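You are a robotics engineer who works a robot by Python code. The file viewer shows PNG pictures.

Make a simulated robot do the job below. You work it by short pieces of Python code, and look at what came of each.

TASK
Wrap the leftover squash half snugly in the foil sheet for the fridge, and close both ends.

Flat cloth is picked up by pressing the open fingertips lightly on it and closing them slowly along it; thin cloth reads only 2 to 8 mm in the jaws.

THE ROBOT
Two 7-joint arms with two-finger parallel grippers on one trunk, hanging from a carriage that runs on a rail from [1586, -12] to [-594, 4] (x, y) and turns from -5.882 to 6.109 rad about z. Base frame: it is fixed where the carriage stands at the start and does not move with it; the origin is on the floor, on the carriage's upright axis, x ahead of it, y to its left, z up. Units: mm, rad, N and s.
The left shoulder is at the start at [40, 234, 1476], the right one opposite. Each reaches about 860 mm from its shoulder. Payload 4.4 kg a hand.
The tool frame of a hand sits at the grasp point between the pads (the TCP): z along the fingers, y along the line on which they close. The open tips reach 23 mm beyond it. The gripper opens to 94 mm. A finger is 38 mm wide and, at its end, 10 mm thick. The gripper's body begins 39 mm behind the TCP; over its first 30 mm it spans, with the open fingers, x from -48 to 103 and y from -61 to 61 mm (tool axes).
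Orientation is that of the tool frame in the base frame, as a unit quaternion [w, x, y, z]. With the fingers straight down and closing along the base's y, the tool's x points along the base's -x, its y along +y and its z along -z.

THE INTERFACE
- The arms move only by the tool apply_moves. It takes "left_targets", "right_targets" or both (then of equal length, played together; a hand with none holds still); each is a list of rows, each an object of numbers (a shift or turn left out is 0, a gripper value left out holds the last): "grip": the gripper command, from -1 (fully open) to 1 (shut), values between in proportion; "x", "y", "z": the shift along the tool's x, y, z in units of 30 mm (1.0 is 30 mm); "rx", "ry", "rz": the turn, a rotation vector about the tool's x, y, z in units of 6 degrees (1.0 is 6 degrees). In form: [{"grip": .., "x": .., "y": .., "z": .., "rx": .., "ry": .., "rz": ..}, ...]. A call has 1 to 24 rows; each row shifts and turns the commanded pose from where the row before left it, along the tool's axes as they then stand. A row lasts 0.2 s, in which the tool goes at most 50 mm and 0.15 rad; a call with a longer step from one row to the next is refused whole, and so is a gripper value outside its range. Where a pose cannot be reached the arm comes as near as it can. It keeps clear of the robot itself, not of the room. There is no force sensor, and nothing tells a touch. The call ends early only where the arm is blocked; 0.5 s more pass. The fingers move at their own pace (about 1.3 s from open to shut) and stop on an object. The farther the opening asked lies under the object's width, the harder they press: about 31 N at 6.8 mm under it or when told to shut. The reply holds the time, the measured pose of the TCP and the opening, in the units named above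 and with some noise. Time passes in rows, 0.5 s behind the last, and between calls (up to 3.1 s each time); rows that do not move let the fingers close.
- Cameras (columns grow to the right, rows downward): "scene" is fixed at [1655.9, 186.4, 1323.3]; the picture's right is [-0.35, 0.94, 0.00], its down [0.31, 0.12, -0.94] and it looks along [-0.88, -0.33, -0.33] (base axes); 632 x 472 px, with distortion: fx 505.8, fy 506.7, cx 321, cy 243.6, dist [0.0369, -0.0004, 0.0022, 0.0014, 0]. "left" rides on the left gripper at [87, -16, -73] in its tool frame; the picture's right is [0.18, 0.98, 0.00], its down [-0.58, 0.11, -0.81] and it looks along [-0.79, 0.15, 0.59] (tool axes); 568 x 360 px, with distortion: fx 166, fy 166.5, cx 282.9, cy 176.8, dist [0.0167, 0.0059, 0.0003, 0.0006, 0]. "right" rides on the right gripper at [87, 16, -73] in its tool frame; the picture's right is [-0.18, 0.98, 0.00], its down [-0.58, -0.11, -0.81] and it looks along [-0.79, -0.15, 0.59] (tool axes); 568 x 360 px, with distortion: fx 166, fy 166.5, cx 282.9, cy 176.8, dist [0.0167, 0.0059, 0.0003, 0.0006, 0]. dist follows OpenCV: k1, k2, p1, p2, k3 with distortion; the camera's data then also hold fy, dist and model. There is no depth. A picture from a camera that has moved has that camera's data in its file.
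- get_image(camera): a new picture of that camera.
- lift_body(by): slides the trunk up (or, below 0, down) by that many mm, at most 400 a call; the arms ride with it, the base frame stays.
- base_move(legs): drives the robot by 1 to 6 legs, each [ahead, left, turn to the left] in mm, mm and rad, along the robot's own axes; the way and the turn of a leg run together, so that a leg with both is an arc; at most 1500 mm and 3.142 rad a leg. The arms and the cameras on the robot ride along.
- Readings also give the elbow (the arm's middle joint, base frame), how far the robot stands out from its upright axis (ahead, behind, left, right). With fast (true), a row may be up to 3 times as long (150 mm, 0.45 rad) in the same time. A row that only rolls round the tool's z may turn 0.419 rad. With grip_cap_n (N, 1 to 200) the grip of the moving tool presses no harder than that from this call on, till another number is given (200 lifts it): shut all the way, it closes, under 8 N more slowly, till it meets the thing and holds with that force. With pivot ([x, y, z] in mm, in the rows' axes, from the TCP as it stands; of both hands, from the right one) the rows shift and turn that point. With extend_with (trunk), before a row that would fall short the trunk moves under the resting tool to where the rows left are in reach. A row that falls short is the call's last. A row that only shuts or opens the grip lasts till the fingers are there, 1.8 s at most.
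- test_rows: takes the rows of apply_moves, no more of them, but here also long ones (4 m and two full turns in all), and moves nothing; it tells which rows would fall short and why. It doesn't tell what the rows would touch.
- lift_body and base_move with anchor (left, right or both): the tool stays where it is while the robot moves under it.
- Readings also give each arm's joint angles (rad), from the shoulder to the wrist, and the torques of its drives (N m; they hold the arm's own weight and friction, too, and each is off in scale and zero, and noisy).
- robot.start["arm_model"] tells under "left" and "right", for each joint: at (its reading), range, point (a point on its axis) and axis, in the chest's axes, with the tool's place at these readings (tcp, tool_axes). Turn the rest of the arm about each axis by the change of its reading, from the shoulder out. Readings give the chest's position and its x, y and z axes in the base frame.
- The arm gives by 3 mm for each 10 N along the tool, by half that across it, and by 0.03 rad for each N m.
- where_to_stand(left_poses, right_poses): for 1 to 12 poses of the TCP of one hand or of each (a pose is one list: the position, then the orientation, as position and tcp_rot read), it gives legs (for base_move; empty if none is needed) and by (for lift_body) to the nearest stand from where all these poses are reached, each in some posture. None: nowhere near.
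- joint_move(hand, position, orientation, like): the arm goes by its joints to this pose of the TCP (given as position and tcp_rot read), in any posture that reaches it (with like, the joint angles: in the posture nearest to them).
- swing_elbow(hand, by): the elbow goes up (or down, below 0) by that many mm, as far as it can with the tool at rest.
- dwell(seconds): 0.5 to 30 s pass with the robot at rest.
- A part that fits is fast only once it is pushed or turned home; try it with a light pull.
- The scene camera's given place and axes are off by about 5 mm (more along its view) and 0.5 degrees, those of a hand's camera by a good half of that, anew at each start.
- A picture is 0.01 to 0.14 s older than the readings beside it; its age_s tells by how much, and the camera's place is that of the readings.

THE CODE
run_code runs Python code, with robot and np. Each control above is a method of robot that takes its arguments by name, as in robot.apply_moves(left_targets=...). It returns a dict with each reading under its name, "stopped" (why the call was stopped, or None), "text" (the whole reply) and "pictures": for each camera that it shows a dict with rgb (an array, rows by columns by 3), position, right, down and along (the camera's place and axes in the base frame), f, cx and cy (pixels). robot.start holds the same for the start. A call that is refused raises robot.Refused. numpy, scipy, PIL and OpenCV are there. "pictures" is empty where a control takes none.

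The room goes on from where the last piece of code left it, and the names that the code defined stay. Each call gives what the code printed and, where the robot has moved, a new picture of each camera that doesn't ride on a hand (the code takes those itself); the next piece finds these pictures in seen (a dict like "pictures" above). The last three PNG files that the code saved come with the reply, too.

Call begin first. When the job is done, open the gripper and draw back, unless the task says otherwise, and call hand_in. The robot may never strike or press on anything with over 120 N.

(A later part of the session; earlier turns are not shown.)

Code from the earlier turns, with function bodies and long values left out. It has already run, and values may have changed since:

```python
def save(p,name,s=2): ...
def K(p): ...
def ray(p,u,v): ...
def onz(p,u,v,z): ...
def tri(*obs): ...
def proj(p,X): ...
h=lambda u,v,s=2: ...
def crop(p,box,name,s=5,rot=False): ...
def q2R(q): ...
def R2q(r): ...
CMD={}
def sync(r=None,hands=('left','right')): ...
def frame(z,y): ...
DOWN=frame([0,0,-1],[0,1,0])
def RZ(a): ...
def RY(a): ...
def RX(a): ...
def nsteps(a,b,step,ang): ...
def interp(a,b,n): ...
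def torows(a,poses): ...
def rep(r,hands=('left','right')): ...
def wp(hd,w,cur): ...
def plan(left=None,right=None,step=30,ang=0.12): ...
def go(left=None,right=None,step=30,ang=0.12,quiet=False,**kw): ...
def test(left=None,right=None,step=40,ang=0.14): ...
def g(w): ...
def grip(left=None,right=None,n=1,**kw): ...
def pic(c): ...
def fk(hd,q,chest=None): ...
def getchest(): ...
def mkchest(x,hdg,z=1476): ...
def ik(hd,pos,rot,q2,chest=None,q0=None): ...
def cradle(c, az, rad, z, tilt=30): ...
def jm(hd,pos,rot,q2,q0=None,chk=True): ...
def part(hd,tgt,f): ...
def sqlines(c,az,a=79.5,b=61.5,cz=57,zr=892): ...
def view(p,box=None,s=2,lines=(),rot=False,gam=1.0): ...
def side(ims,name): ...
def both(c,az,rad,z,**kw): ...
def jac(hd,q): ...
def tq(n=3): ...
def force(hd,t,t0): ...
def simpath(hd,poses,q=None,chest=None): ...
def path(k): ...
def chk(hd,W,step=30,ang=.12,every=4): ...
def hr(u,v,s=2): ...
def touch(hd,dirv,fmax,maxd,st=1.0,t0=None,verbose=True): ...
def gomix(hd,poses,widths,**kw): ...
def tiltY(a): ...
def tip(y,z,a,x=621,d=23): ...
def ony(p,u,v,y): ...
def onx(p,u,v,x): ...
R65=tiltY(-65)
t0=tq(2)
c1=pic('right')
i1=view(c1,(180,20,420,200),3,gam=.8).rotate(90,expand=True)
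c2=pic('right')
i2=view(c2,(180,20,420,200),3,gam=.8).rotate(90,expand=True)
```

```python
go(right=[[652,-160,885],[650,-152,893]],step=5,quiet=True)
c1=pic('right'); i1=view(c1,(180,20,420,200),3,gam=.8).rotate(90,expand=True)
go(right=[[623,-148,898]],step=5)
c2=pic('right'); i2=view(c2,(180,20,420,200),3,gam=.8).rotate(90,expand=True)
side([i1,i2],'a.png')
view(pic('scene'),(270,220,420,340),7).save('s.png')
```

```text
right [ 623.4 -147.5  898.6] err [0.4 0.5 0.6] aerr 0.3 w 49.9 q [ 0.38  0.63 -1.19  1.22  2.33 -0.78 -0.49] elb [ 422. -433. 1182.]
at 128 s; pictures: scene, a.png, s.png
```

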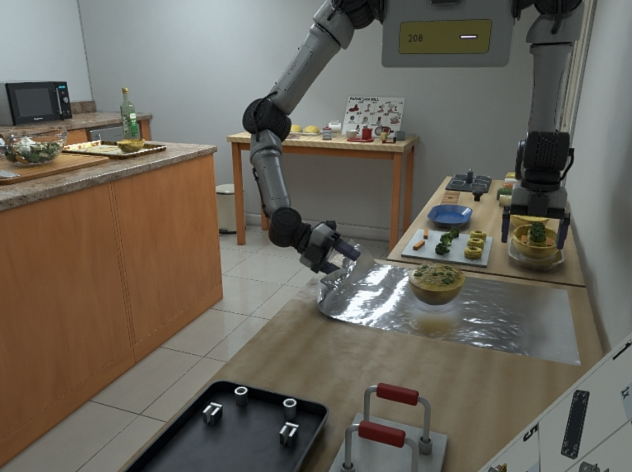

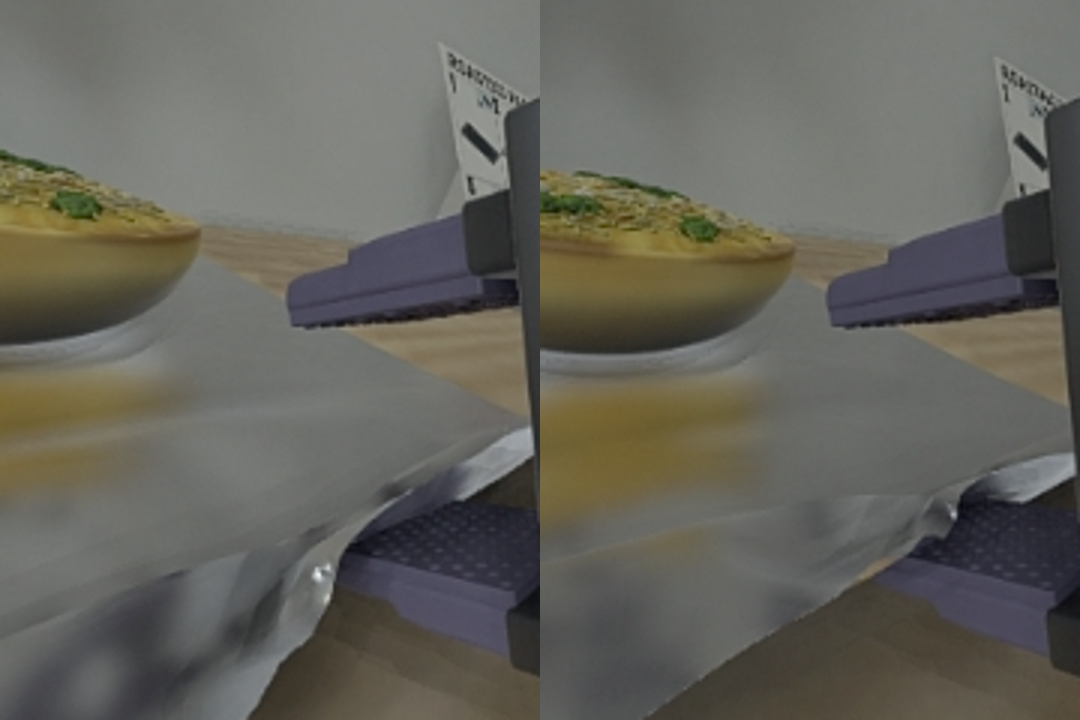

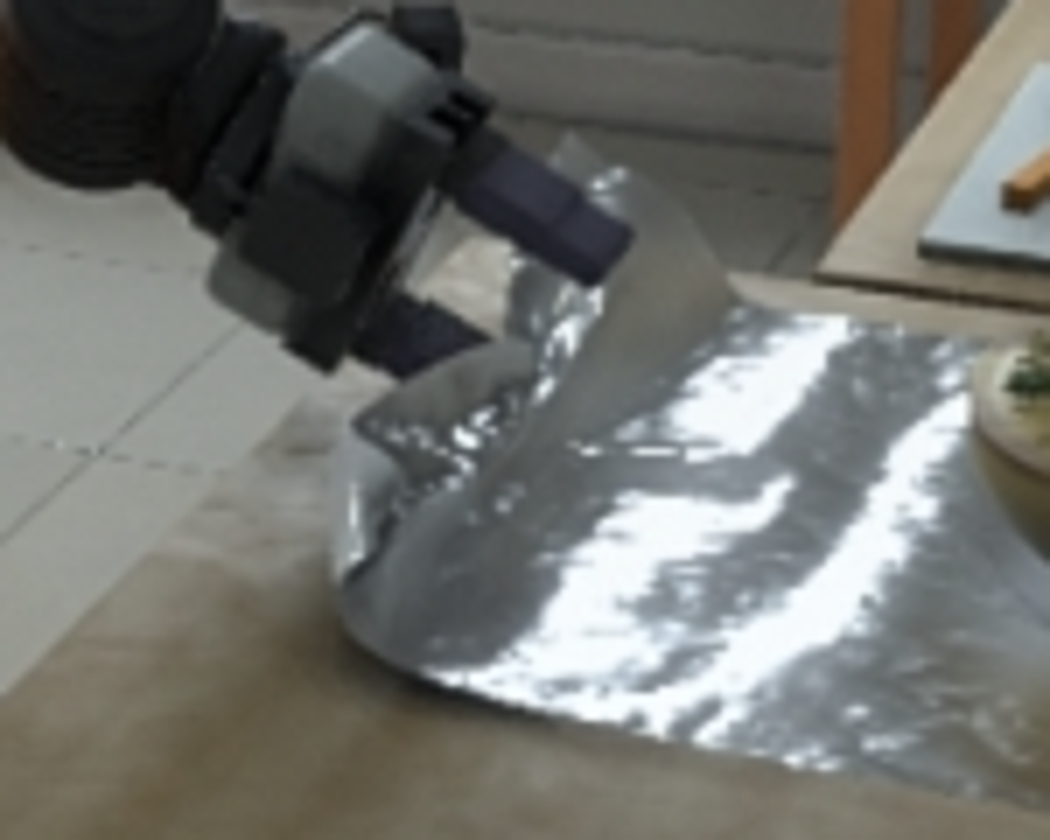

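```python
p0,Rm=CMD['right']; yv=Rm.apply([0,1,0])
ws=np.linspace(50,0,9)[1:]
gomix('right',[(p0-yv*(50-w)/2*0.8+Rm.apply([0,0,4])*(50-w)/50,Rm) for w in ws],ws)
grip(right=0)
c1=pic('right'); i1=view(c1,(180,20,420,200),3,gam=.8).rotate(90,expand=True)
go(right=[[623,-195,880]],step=6)
c2=pic('right'); i2=view(c2,(180,20,420,200),3,gam=.8).rotate(90,expand=True)
side([i1,i2],'a.png')
view(pic('scene'),(270,220,420,340),7).save('s.png')
```

```text
right [ 623.5 -152.3  878.2] err [0.5 0.5 0. ] aerr 0.3 w 1.6 q [ 0.37  0.58 -1.16  1.12  2.35 -0.83 -0.56] elb [ 418. -417. 1172.]
right [ 623.5 -152.5  878.2] err [0.5 0.3 0. ] aerr 0.3 w 1.6 q [ 0.37  0.58 -1.16  1.12  2.35 -0.83 -0.56] elb [ 420. -417. 1173.]
right [ 621.8 -193.8  879.8] err [-1.2  1.2 -0.2] aerr 0.3 w 1.6 q [ 0.36  0.64 -1.15  1.1   2.39 -0.9  -0.6 ] elb [ 414. -437. 1182.]
at 135 s; pictures: scene, a.png, s.png
```

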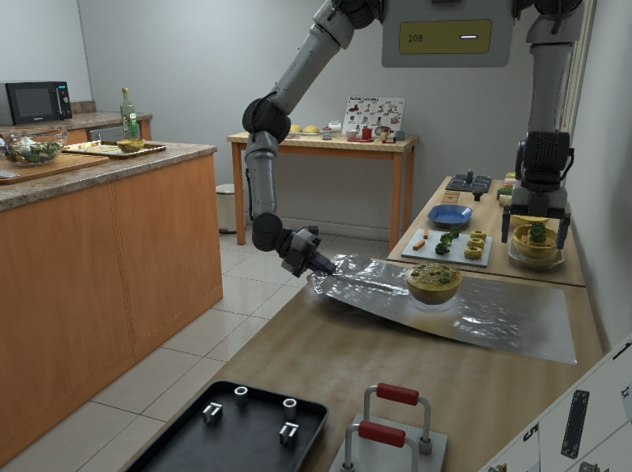

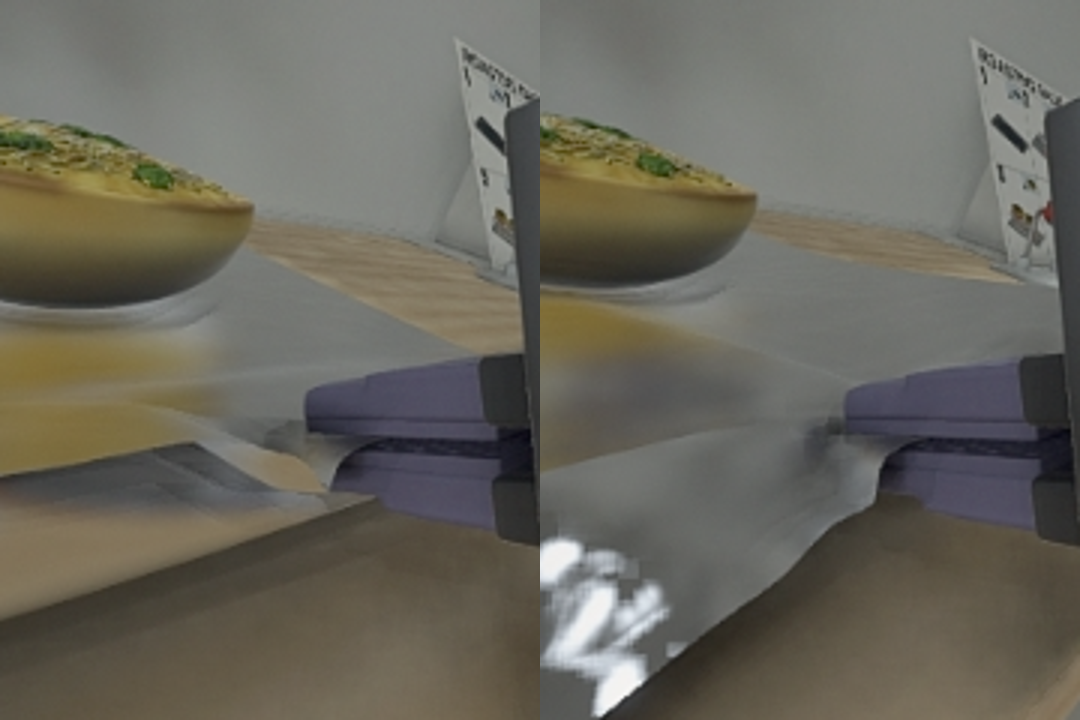

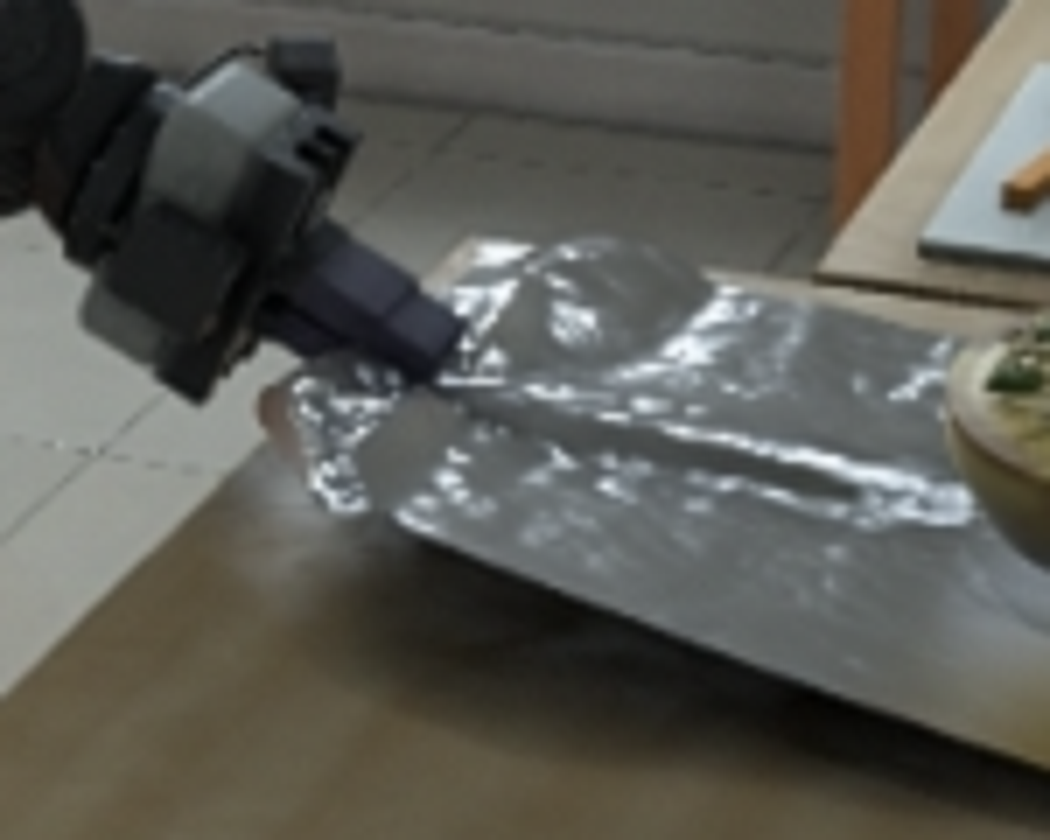

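```python
t0=tq(2)
go(right=[[623,-230,872]],step=4); print(force('right',tq(1),t0))
go(right=[[623,-265,868]],step=4); print(force('right',tq(1),t0))
go(right=[[623,-259,868]],step=4)
c3=pic('scene'); view(c3,(250,200,610,400),3.5).save('s.png')
b1=pic('left'); view(b1,None,2,rot=True,gam=.8).save('l.png')
```

```text
right [ 623.3 -228.8  872.8] err [0.3 1.2 0.8] aerr 0.1 w 1.6 q [ 0.35  0.65 -1.11  1.01  2.4  -0.99 -0.66] elb [ 414. -439. 1180.]
[ 0.4  1.7 -1.3]
right [ 623.8 -264.   869.6] err [0.8 1.  1.6] aerr 0.3 w 1.6 q [ 0.36  0.66 -1.11  0.92  2.44 -1.07 -0.72] elb [ 416. -443. 1187.]
[ 0.7  2.9 -1.7]
right [ 621.3 -256.   868.7] err [-1.7  3.   0.7] aerr 0.1 w 1.6 q [ 0.36  0.66 -1.11  0.94  2.44 -1.05 -0.71] elb [ 414. -443. 1185.]
at 142 s; pictures: scene, s.png, l.png
```

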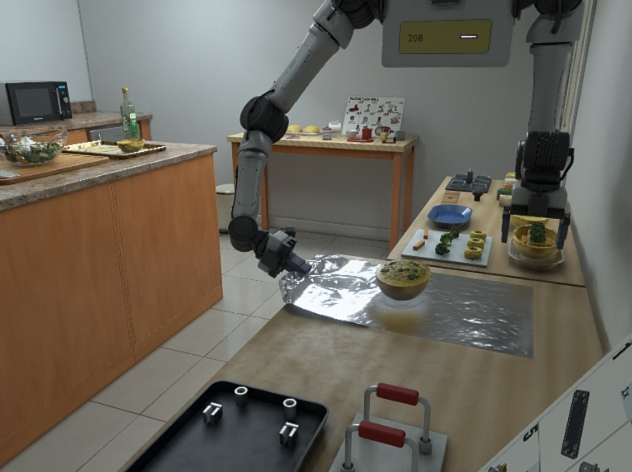

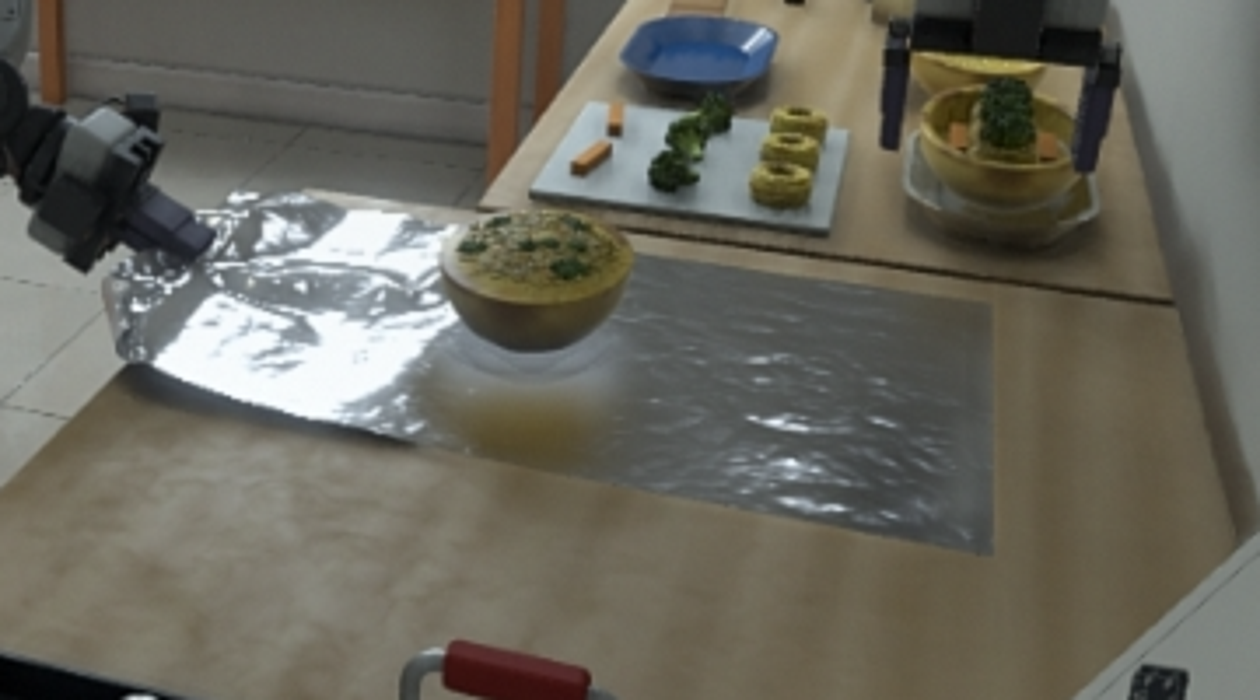

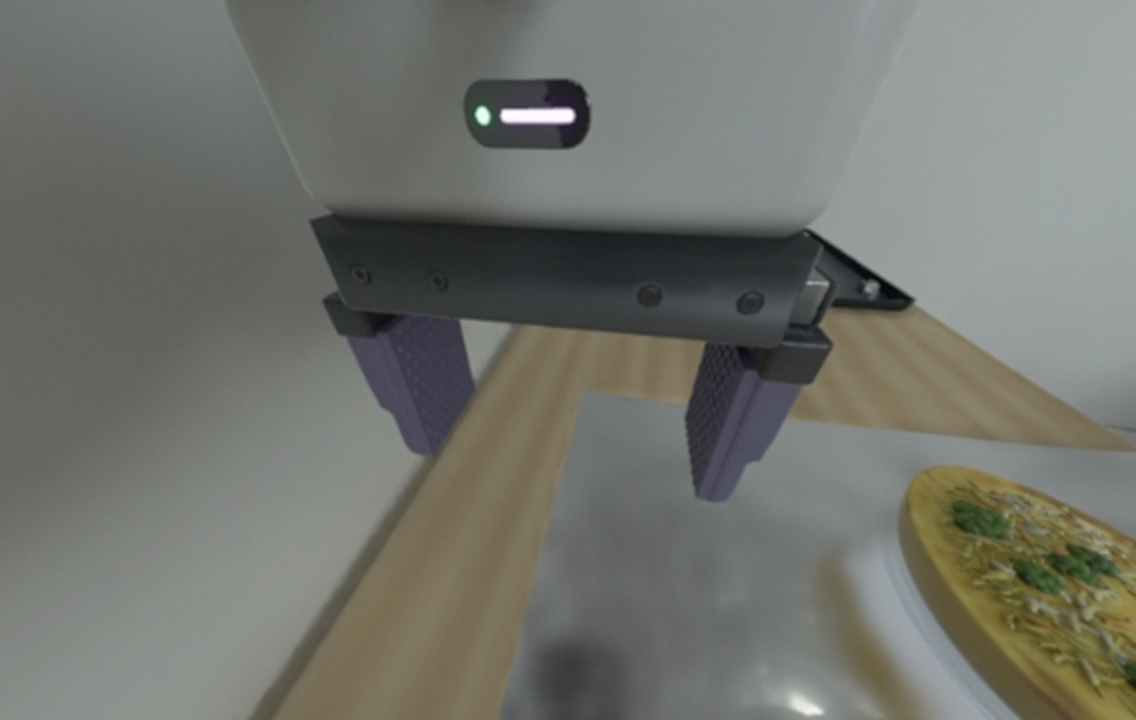

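```python
def sc(u,v,box=(250,200),s=3.5): 
    a,b=h(u,v,s); return a+box[0],b+box[1]
print(onz(c3,*sc(993,303),837),onz(c3,*sc(993,555),837),onz(c3,*sc(420,446),837),onz(c3,*sc(640,254),837))
print(onz(b1,*hr(582,392),837),onz(b1,*hr(500,718),837),onz(b1,*hr(1130,451),837))
S2=np.array([624,-10.]); ln=sqlines(S2,180-3,zr=893)
side([view(c3,(360,245,450,315),7,ln),view(b1,(0,0,140,150),4,ln,rot=True)],'a.png')
```

```text
[468.47975831 266.42006554 837.        ] [797.25041871 260.82532447 837.        ] [792.70520193 -35.75100998 837.        ] [467.169183    35.81701156 837.        ]
[791.41102723 261.01298348 837.        ] [538.13839904 263.16417578 837.        ] [ 808.37602424 -221.98936155  837.        ]
at 142 s; pictures: a.png
```

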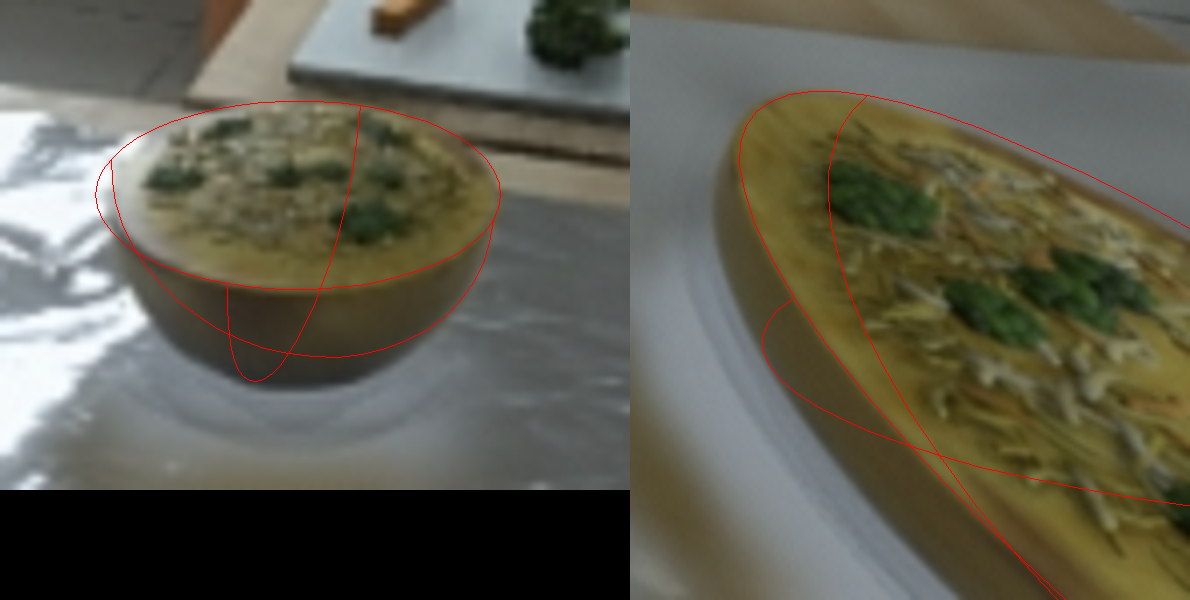

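```python
S2=np.array([625,-9.]); ZT=838.5
# cross-section of the squash (u outward from the centre, z), with the foil's offset
def section():
    pts=[(0,ZT),(25,ZT)]
    for a in np.radians(np.linspace(28,90,14)): pts.append((63.5*np.sin(a),894-63*np.cos(a)))
    pts+= [(61,896),(40,904),(15,908),(-15,908),(-40,904),(-61,896),(-63.5,893),(-62,880),(-56,864)]
    return np.array(pts)
SEC=section(); CUM=np.r_[0,np.cumsum(np.linalg.norm(np.diff(SEC,axis=0),axis=1))]
print(CUM.round())
def invol(Lf,th):
    # free end of a taut strip of length Lf leaving the section in direction th (deg; 0 outward, 90 up, 180 across)
    d=np.diff(SEC,axis=0); an=np.degrees(np.unwrap(np.arctan2(d[:,1],d[:,0])))
    i=int(np.sum((an<=th)&(CUM[1:]<Lf))); 
    return SEC[i]+(Lf-CUM[i])*np.array([np.cos(np.radians(th)),np.sin(np.radians(th))])
def flapL(th,Lf,a,x=626):
    u,z=invol(Lf,th); return tip(S2[1]+u,z,a,x)
W1=[flapL(th,Lf,a) for th,Lf,a in ((8,208,0),(20,206,0),(35,206,0),(50,206,0),(65,206,0),(80,206,0),(95,207,0),(110,207,-5),(125,208,-10),(140,208,-15),(155,209,-20),(168,210,-25))]
for w in W1: print(w[0].round())
grip(left=50)
go(left=[([626,227,900],DOWN),([626,227,868],DOWN)],step=20)
chk('left',W1); test(left=W1)
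t0=tq(2); touch('left',[0,0,-1],5,14,1.5,t0)
b1=pic('left'); view(b1,(100,0,480,200),3,rot=True,gam=.8).save('l.png')
```

```text
[  0.  25.  30.  35.  40.  46.  51.  56.  61.  67.  72.  77.  82.  88.
  93.  98. 101. 124. 149. 179. 204. 227. 231. 244. 261.]
[626. 197. 886.]
[626. 186. 922.]
[626. 165. 962.]
[626. 137. 993.]
[ 626.  106. 1013.]
[ 626.   74. 1023.]
[ 626.   45. 1025.]
[ 626.   15. 1019.]
[ 626.  -13. 1007.]
[626. -36. 987.]
[626. -53. 963.]
[626. -63. 943.]
left [ 600.8  240.  1009.1] err [ 0.8  0.  -0.9] aerr 0.3 w 49.9 q [-0.1   0.02  0.    2.    0.03 -1.89  0.01] elb [ 282.  240. 1100.]
left [627.6 226.2 866.4] err [ 1.6 -0.8 -1.6] aerr 0.3 w 49.9 q [-0.04  0.   -0.02  1.48  0.01 -1.45  0.02] elb [ 308.  235. 1103.]
left n 21 max elb y 225.0 max wrist y 212.0 min margin [ 1.09 -0.02  2.05  0.64  2.23  0.11  2.39] end [ 0.16 -0.42 -0.52  1.12 -0.63 -1.74  0.61] [ 370.   64. 1148.]
left every row is in reach
[626.  227.  866.5] [626.6, 225.7, 866.5] [-0.7  0.2  0.6]
[626. 227. 865.] [627.0, 226.1, 864.3] [-0.7  0.   0.6]
[626.  227.  863.5] [627.1, 226.0, 864.9] [-1.5  0.2  4.3]
[626. 227. 862.] [627.0, 225.7, 865.1] [-3.6 -0.3 10.4]
at 150 s; pictures: scene, l.png
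```

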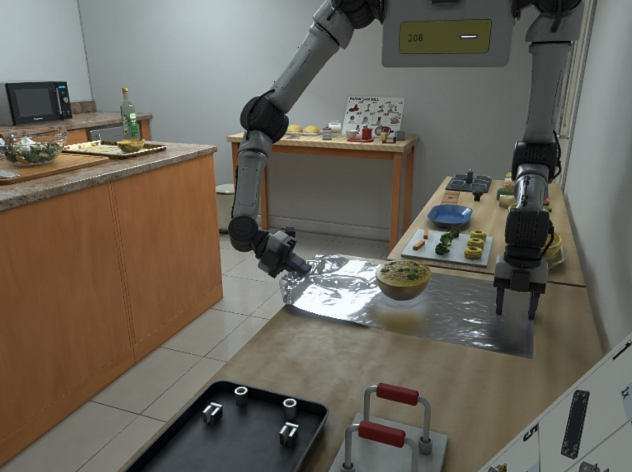

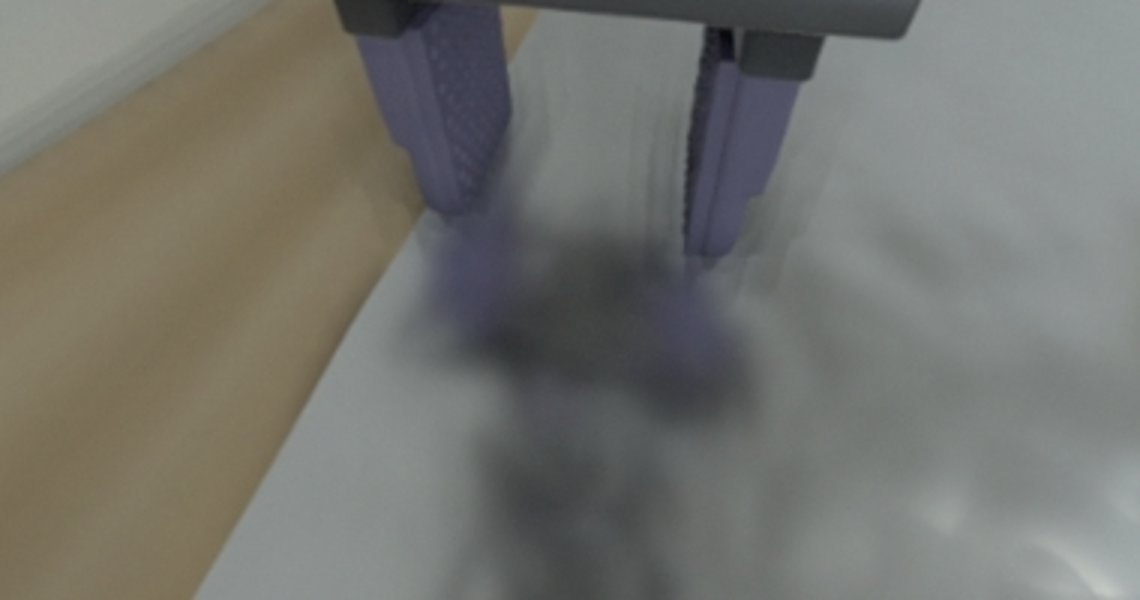

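```python
go(left=[[626,227,862.8]],quiet=True)
ws=np.linspace(50,0,15)[1:]
gomix('left',[(np.array([626,202+w/2,862.8]),DOWN) for w in ws],ws)
grip(left=0)
b1=pic('left'); view(b1,(100,0,480,200),3,rot=True,gam=.8).save('l.png')
go(left=W1[:2],step=6)
view(pic('scene'),(250,160,610,400),3).save('s.png')
```

```text
left [627.3 201.5 863.8] err [ 1.3 -0.5  1. ] aerr 0.3 w 1.6 q [-0.03 -0.03 -0.05  1.47 -0.03 -1.44  0.06] elb [ 311.  222. 1101.]
left [627.2 201.5 863.8] err [ 1.2 -0.5  1. ] aerr 0.4 w 1.6 q [-0.03 -0.03 -0.05  1.47 -0.03 -1.44  0.06] elb [ 311.  222. 1101.]
left [627.3 184.3 921.3] err [ 1.3 -2.1 -0.3] aerr 0.3 w 1.6 q [-0.06 -0.05 -0.08  1.67 -0.06 -1.61  0.07] elb [ 301.  210. 1099.]
at 157 s; pictures: scene, l.png, s.png
```

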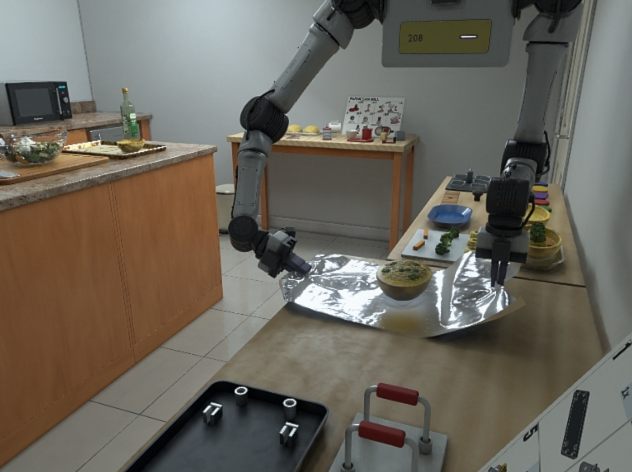

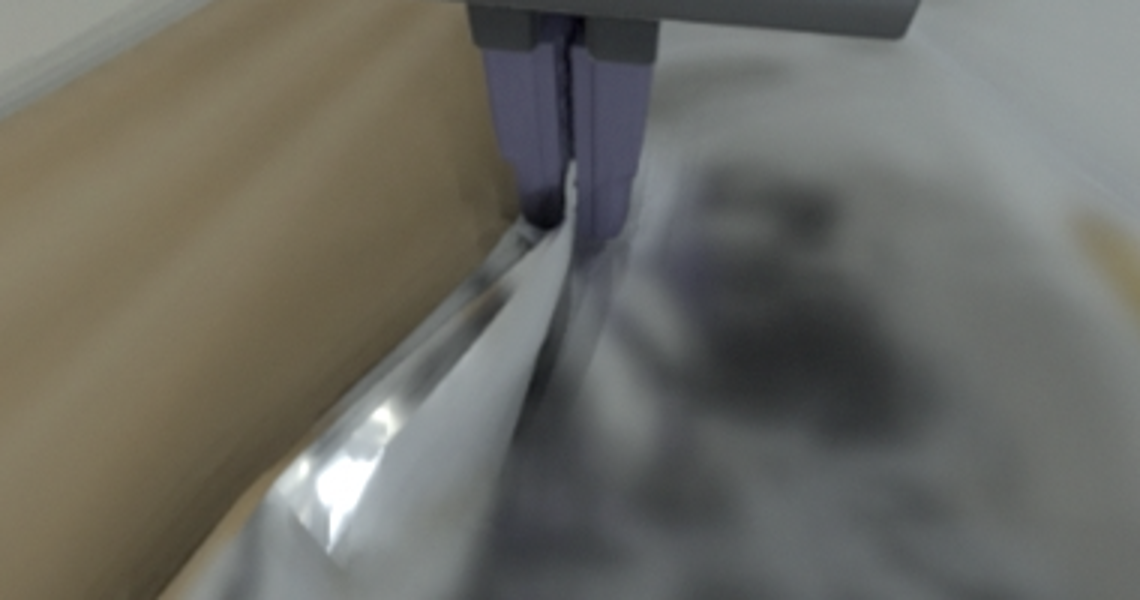

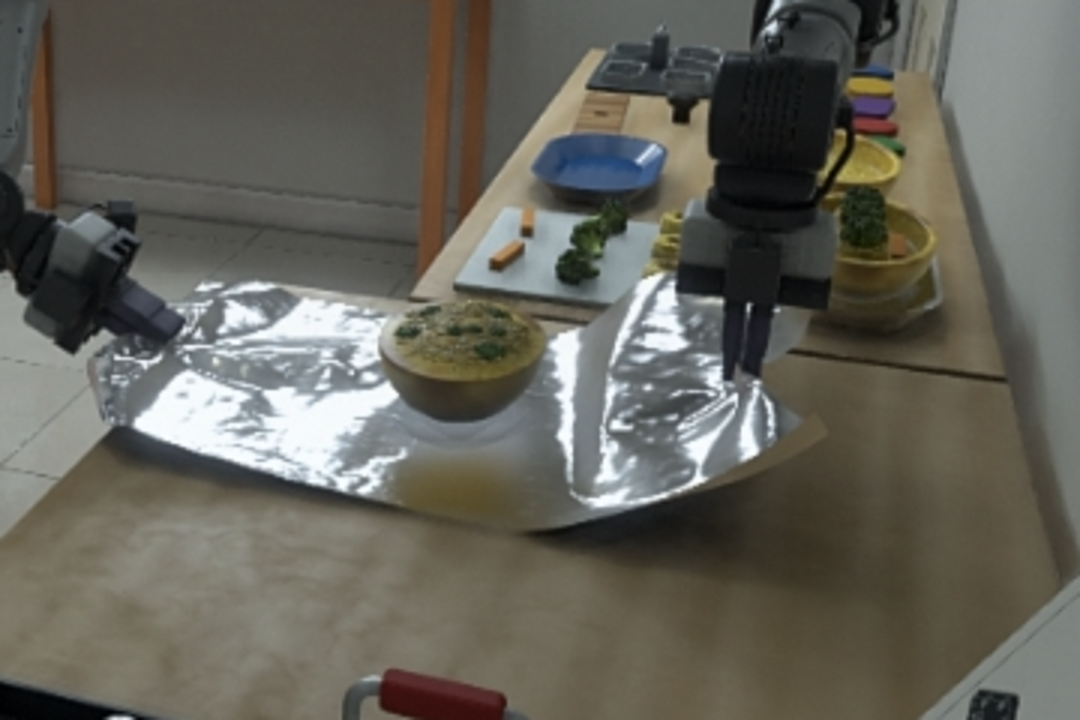

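```python
go(left=W1[2:5],step=8)
i1=view(pic('scene'),(300,150,560,380),2.6)
go(left=W1[5:8],step=8)
i2=view(pic('scene'),(300,150,560,380),2.6)
side([i1,i2],'s.png')
b1=pic('left'); view(b1,(0,0,568,220),2,rot=True,gam=.8).save('l.png')
c2=pic('right'); view(c2,(120,0,420,200),3,gam=.8).rotate(90,expand=True).save('r.png')
```

```text
left [ 626.   104.4 1013.8] err [ 0.  -1.3  0.7] aerr 0.3 w 1.6 q [-0.03 -0.18 -0.21  1.87 -0.19 -1.87  0.16] elb [ 312.  157. 1106.]
left [ 626.7   15.7 1018.3] err [ 0.7  0.4 -0.9] aerr 0.4 w 1.6 q [ 0.08 -0.16 -0.52  1.72 -0.19 -1.92  0.48] elb [ 348.  158. 1112.]
at 166 s; pictures: scene, s.png, l.png, r.png
```

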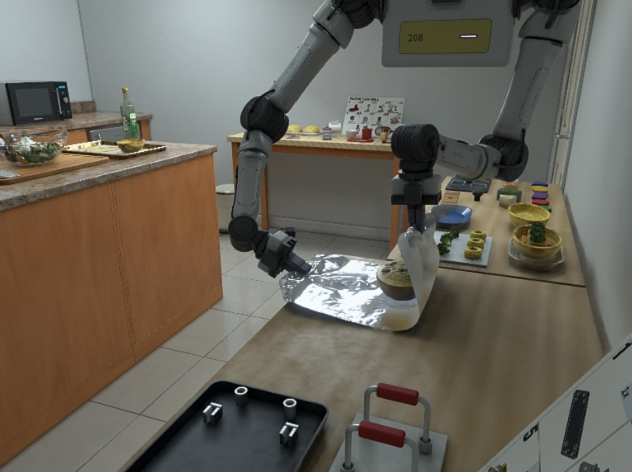

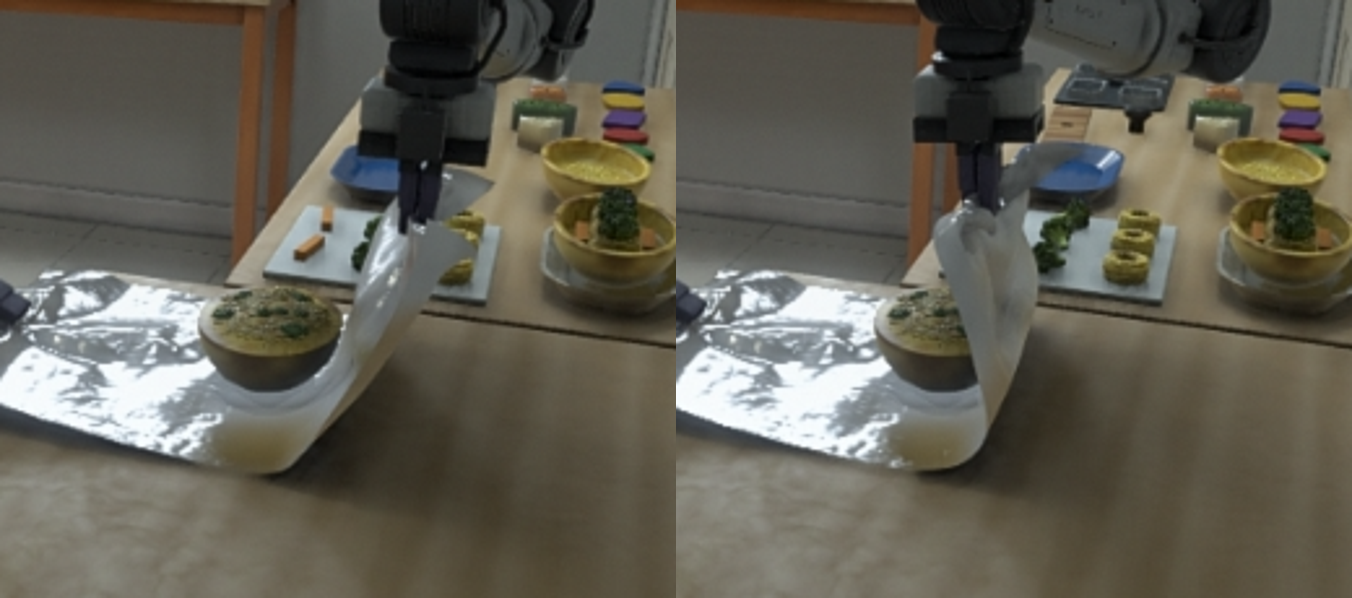

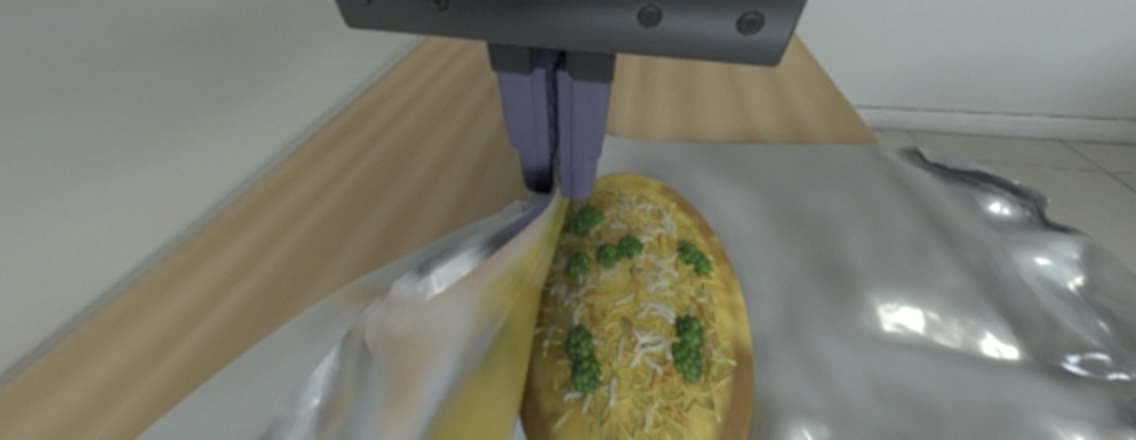

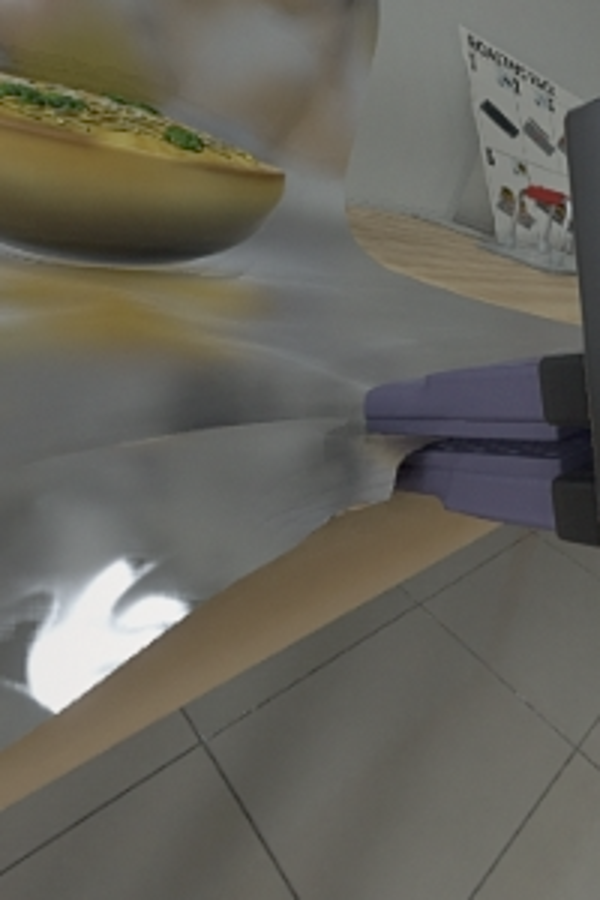

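```python
go(left=W1[8:10],step=8)
i1=view(pic('scene'),(300,150,560,380),2.6)
go(left=W1[10:],step=6)
i2=view(pic('scene'),(300,150,560,380),2.6)
side([i1,i2],'s.png')
b1=pic('left'); view(b1,(0,0,568,220),2,rot=True,gam=.8).save('l.png')
c2=pic('right'); view(c2,(120,0,420,200),3,gam=.8).rotate(90,expand=True).save('r.png')
```

```text
left [627.5 -36.1 986.5] err [ 1.5 -0.5 -0.3] aerr 0.3 w 1.6 q [ 0.22 -0.17 -0.75  1.45 -0.16 -1.9   0.73] elb [ 393.  148. 1121.]
left [627.3 -64.1 942.7] err [ 1.3 -1.1 -0.1] aerr 0.3 w 1.6 q [ 0.41 -0.19 -1.04  1.11  0.03 -1.85  0.99] elb [ 447.  135. 1148.]
at 172 s; pictures: scene, s.png, l.png, r.png
```

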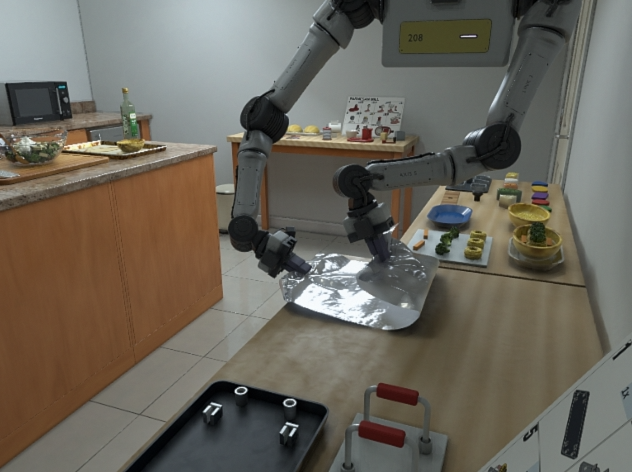

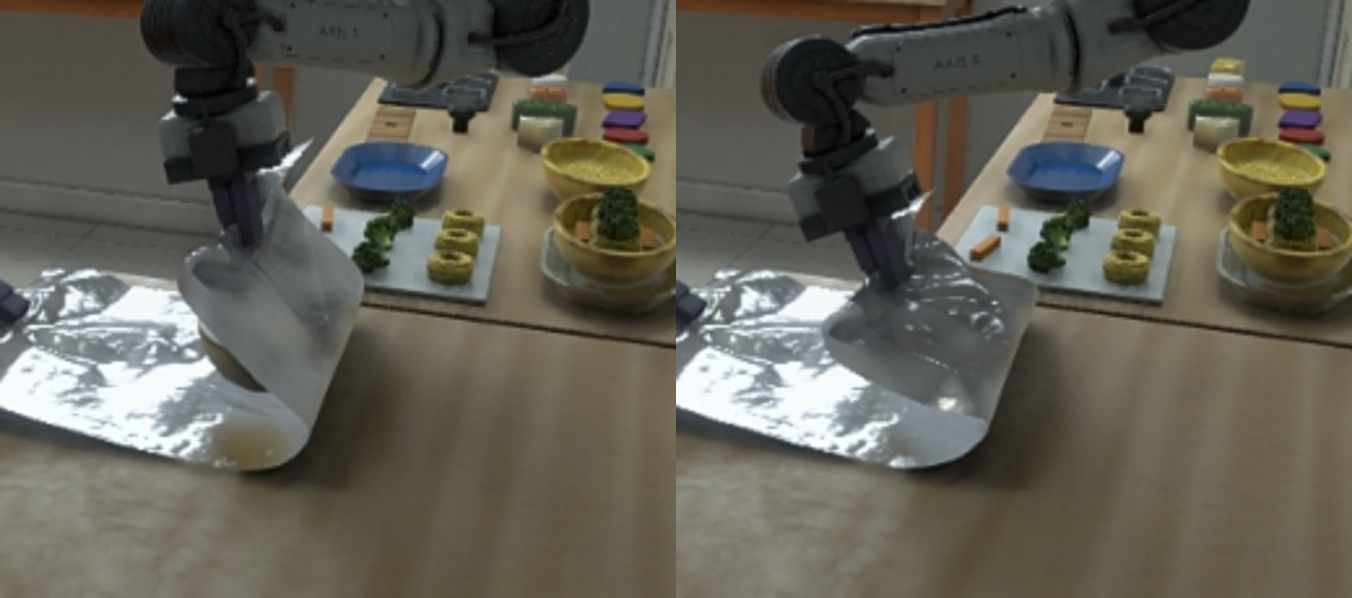

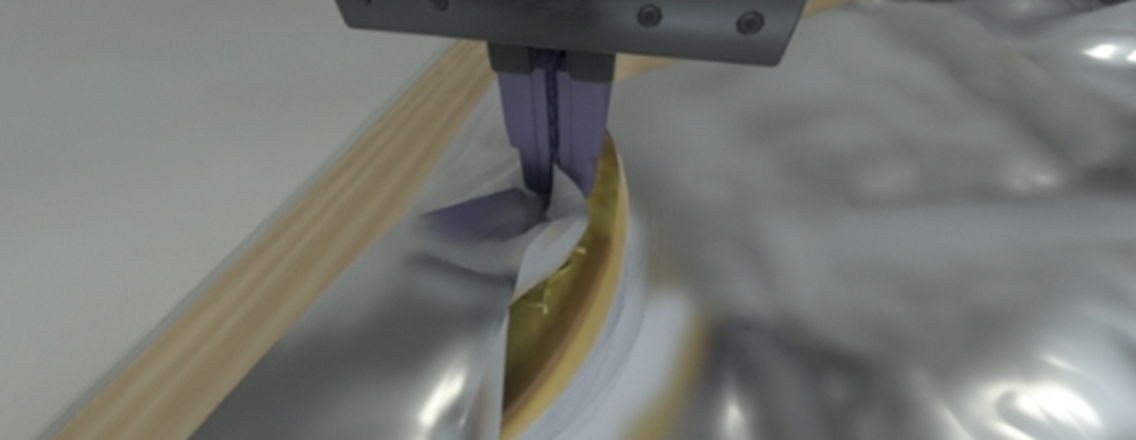

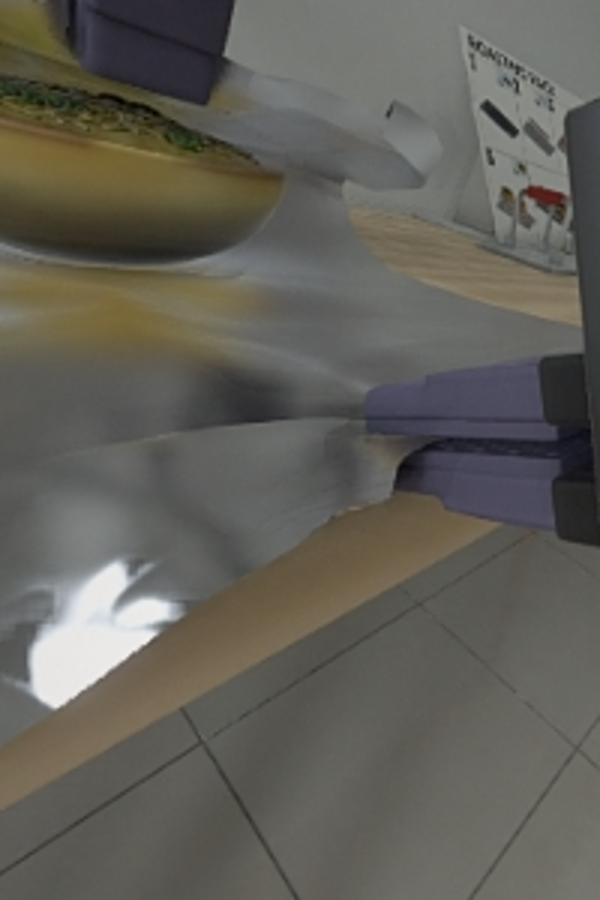

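```python
t0=tq(2)
for w in (tip(-57,912,-30,626),tip(-60,906,-34,626),tip(-63,904,-36,626)):
    test(left=[w]); go(left=[w],step=4); print(force('left',tq(2),t0))
i1=view(pic('scene'),(330,200,490,350),4.5)
c2=pic('right'); side([i1,view(c2,(180,0,420,200),3,gam=.8).rotate(90,expand=True)],'s.png')
b1=pic('left'); view(b1,(0,0,568,220),2,rot=True,gam=.8).save('l.png')
```

```text
left every row is in reach
left [627.  -70.7 930.5] err [ 1.  -2.2 -1.4] aerr 0.3 w 1.6 q [ 0.49 -0.22 -1.19  0.96  0.14 -1.83  1.08] elb [ 472.  119. 1165.]
[-0.4  0.1 -0.6]
left every row is in reach
left [627.4 -73.1 923.1] err [ 1.4 -0.2 -2. ] aerr 0.3 w 1.6 q [ 0.7  -0.26 -1.62  0.82  0.62 -1.74  1.28] elb [ 518.  106. 1206.]
[-2.3 -1.3 -0.9]
left every row is in reach
left [625.8 -77.4 920.8] err [-0.2 -0.9 -1.8] aerr 0.3 w 1.6 q [ 0.7  -0.3  -1.63  0.74  0.61 -1.74  1.27] elb [ 511.   90. 1206.]
[-1.9 -1.5  0.2]
at 183 s; pictures: scene, s.png, l.png
```

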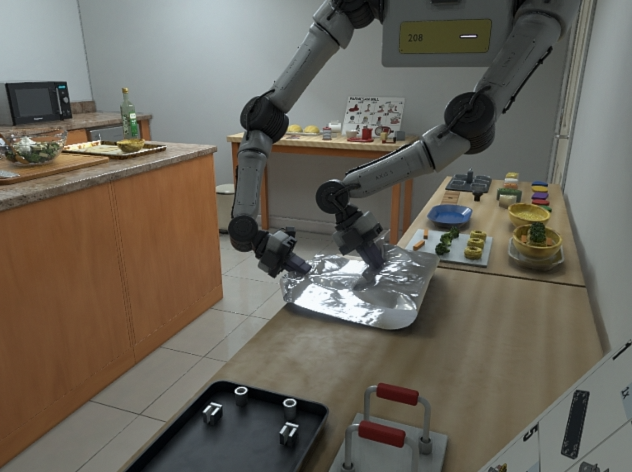

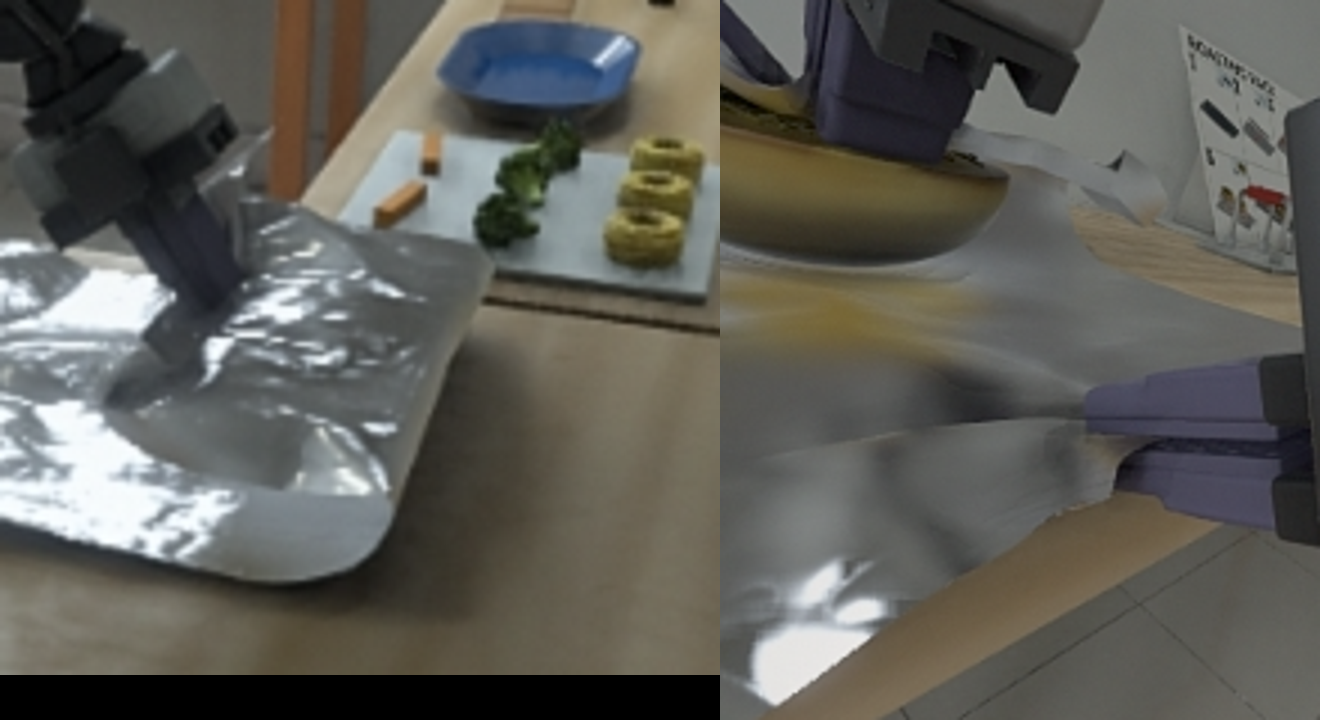

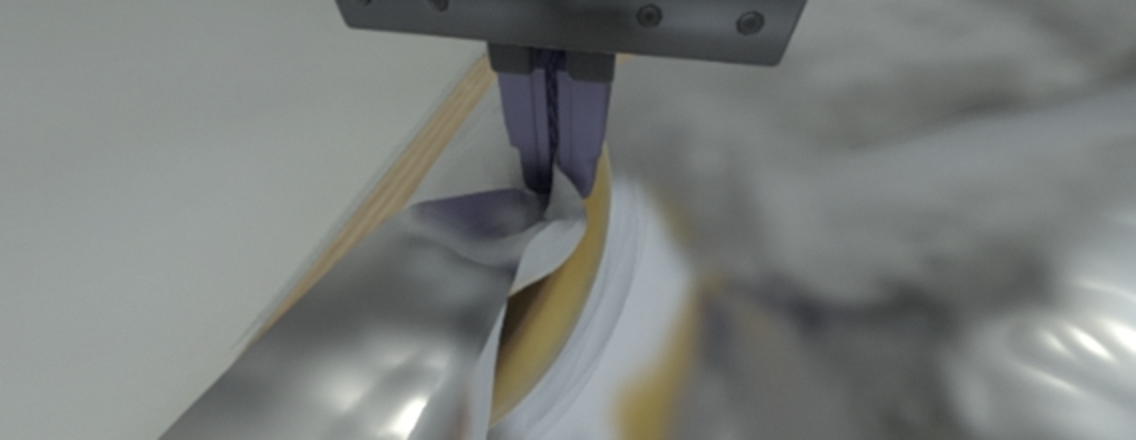

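```python
go(left=[tip(-61,909,-36,626)],step=3,quiet=True)
grip(left=18,n=3)
p,Rm=CMD['left']
go(left=[(p-Rm.apply([0,0,30])+[0,0,8],Rm)],step=6)
go(left=[([626,-70,1000],tiltY(-15)),([626,0,1020],DOWN)],step=20)
i1=view(pic('scene'),(330,200,490,350),4.5)
c2=pic('right'); side([i1,view(c2,(180,0,420,200),3,gam=.8).rotate(90,expand=True)],'s.png')
b1=pic('left'); view(b1,(0,0,568,220),2,rot=True,gam=.8).save('l.png')
```

```text
left [626.6 -76.1 927. ] err [ 0.6 -1.6 -0.6] aerr 0.3 w 18.5 q [ 0.7  -0.28 -1.63  0.79  0.61 -1.76  1.28] elb [ 516.  100. 1207.]
left [626.9 -92.8 958.1] err [ 0.9 -0.6 -1.8] aerr 0.2 w 18.5 q [ 0.73 -0.28 -1.6   0.87  0.62 -1.85  1.3 ] elb [ 521.   97. 1213.]
left [6.2730e+02 6.0000e-01 1.0172e+03] err [ 1.3  0.6 -2.8] aerr 0.3 w 18.5 q [ 0.7   0.3  -1.38  1.72  0.74 -1.59  1.34] elb [ 530.  312. 1197.]
at 194 s; pictures: scene, s.png, l.png
```

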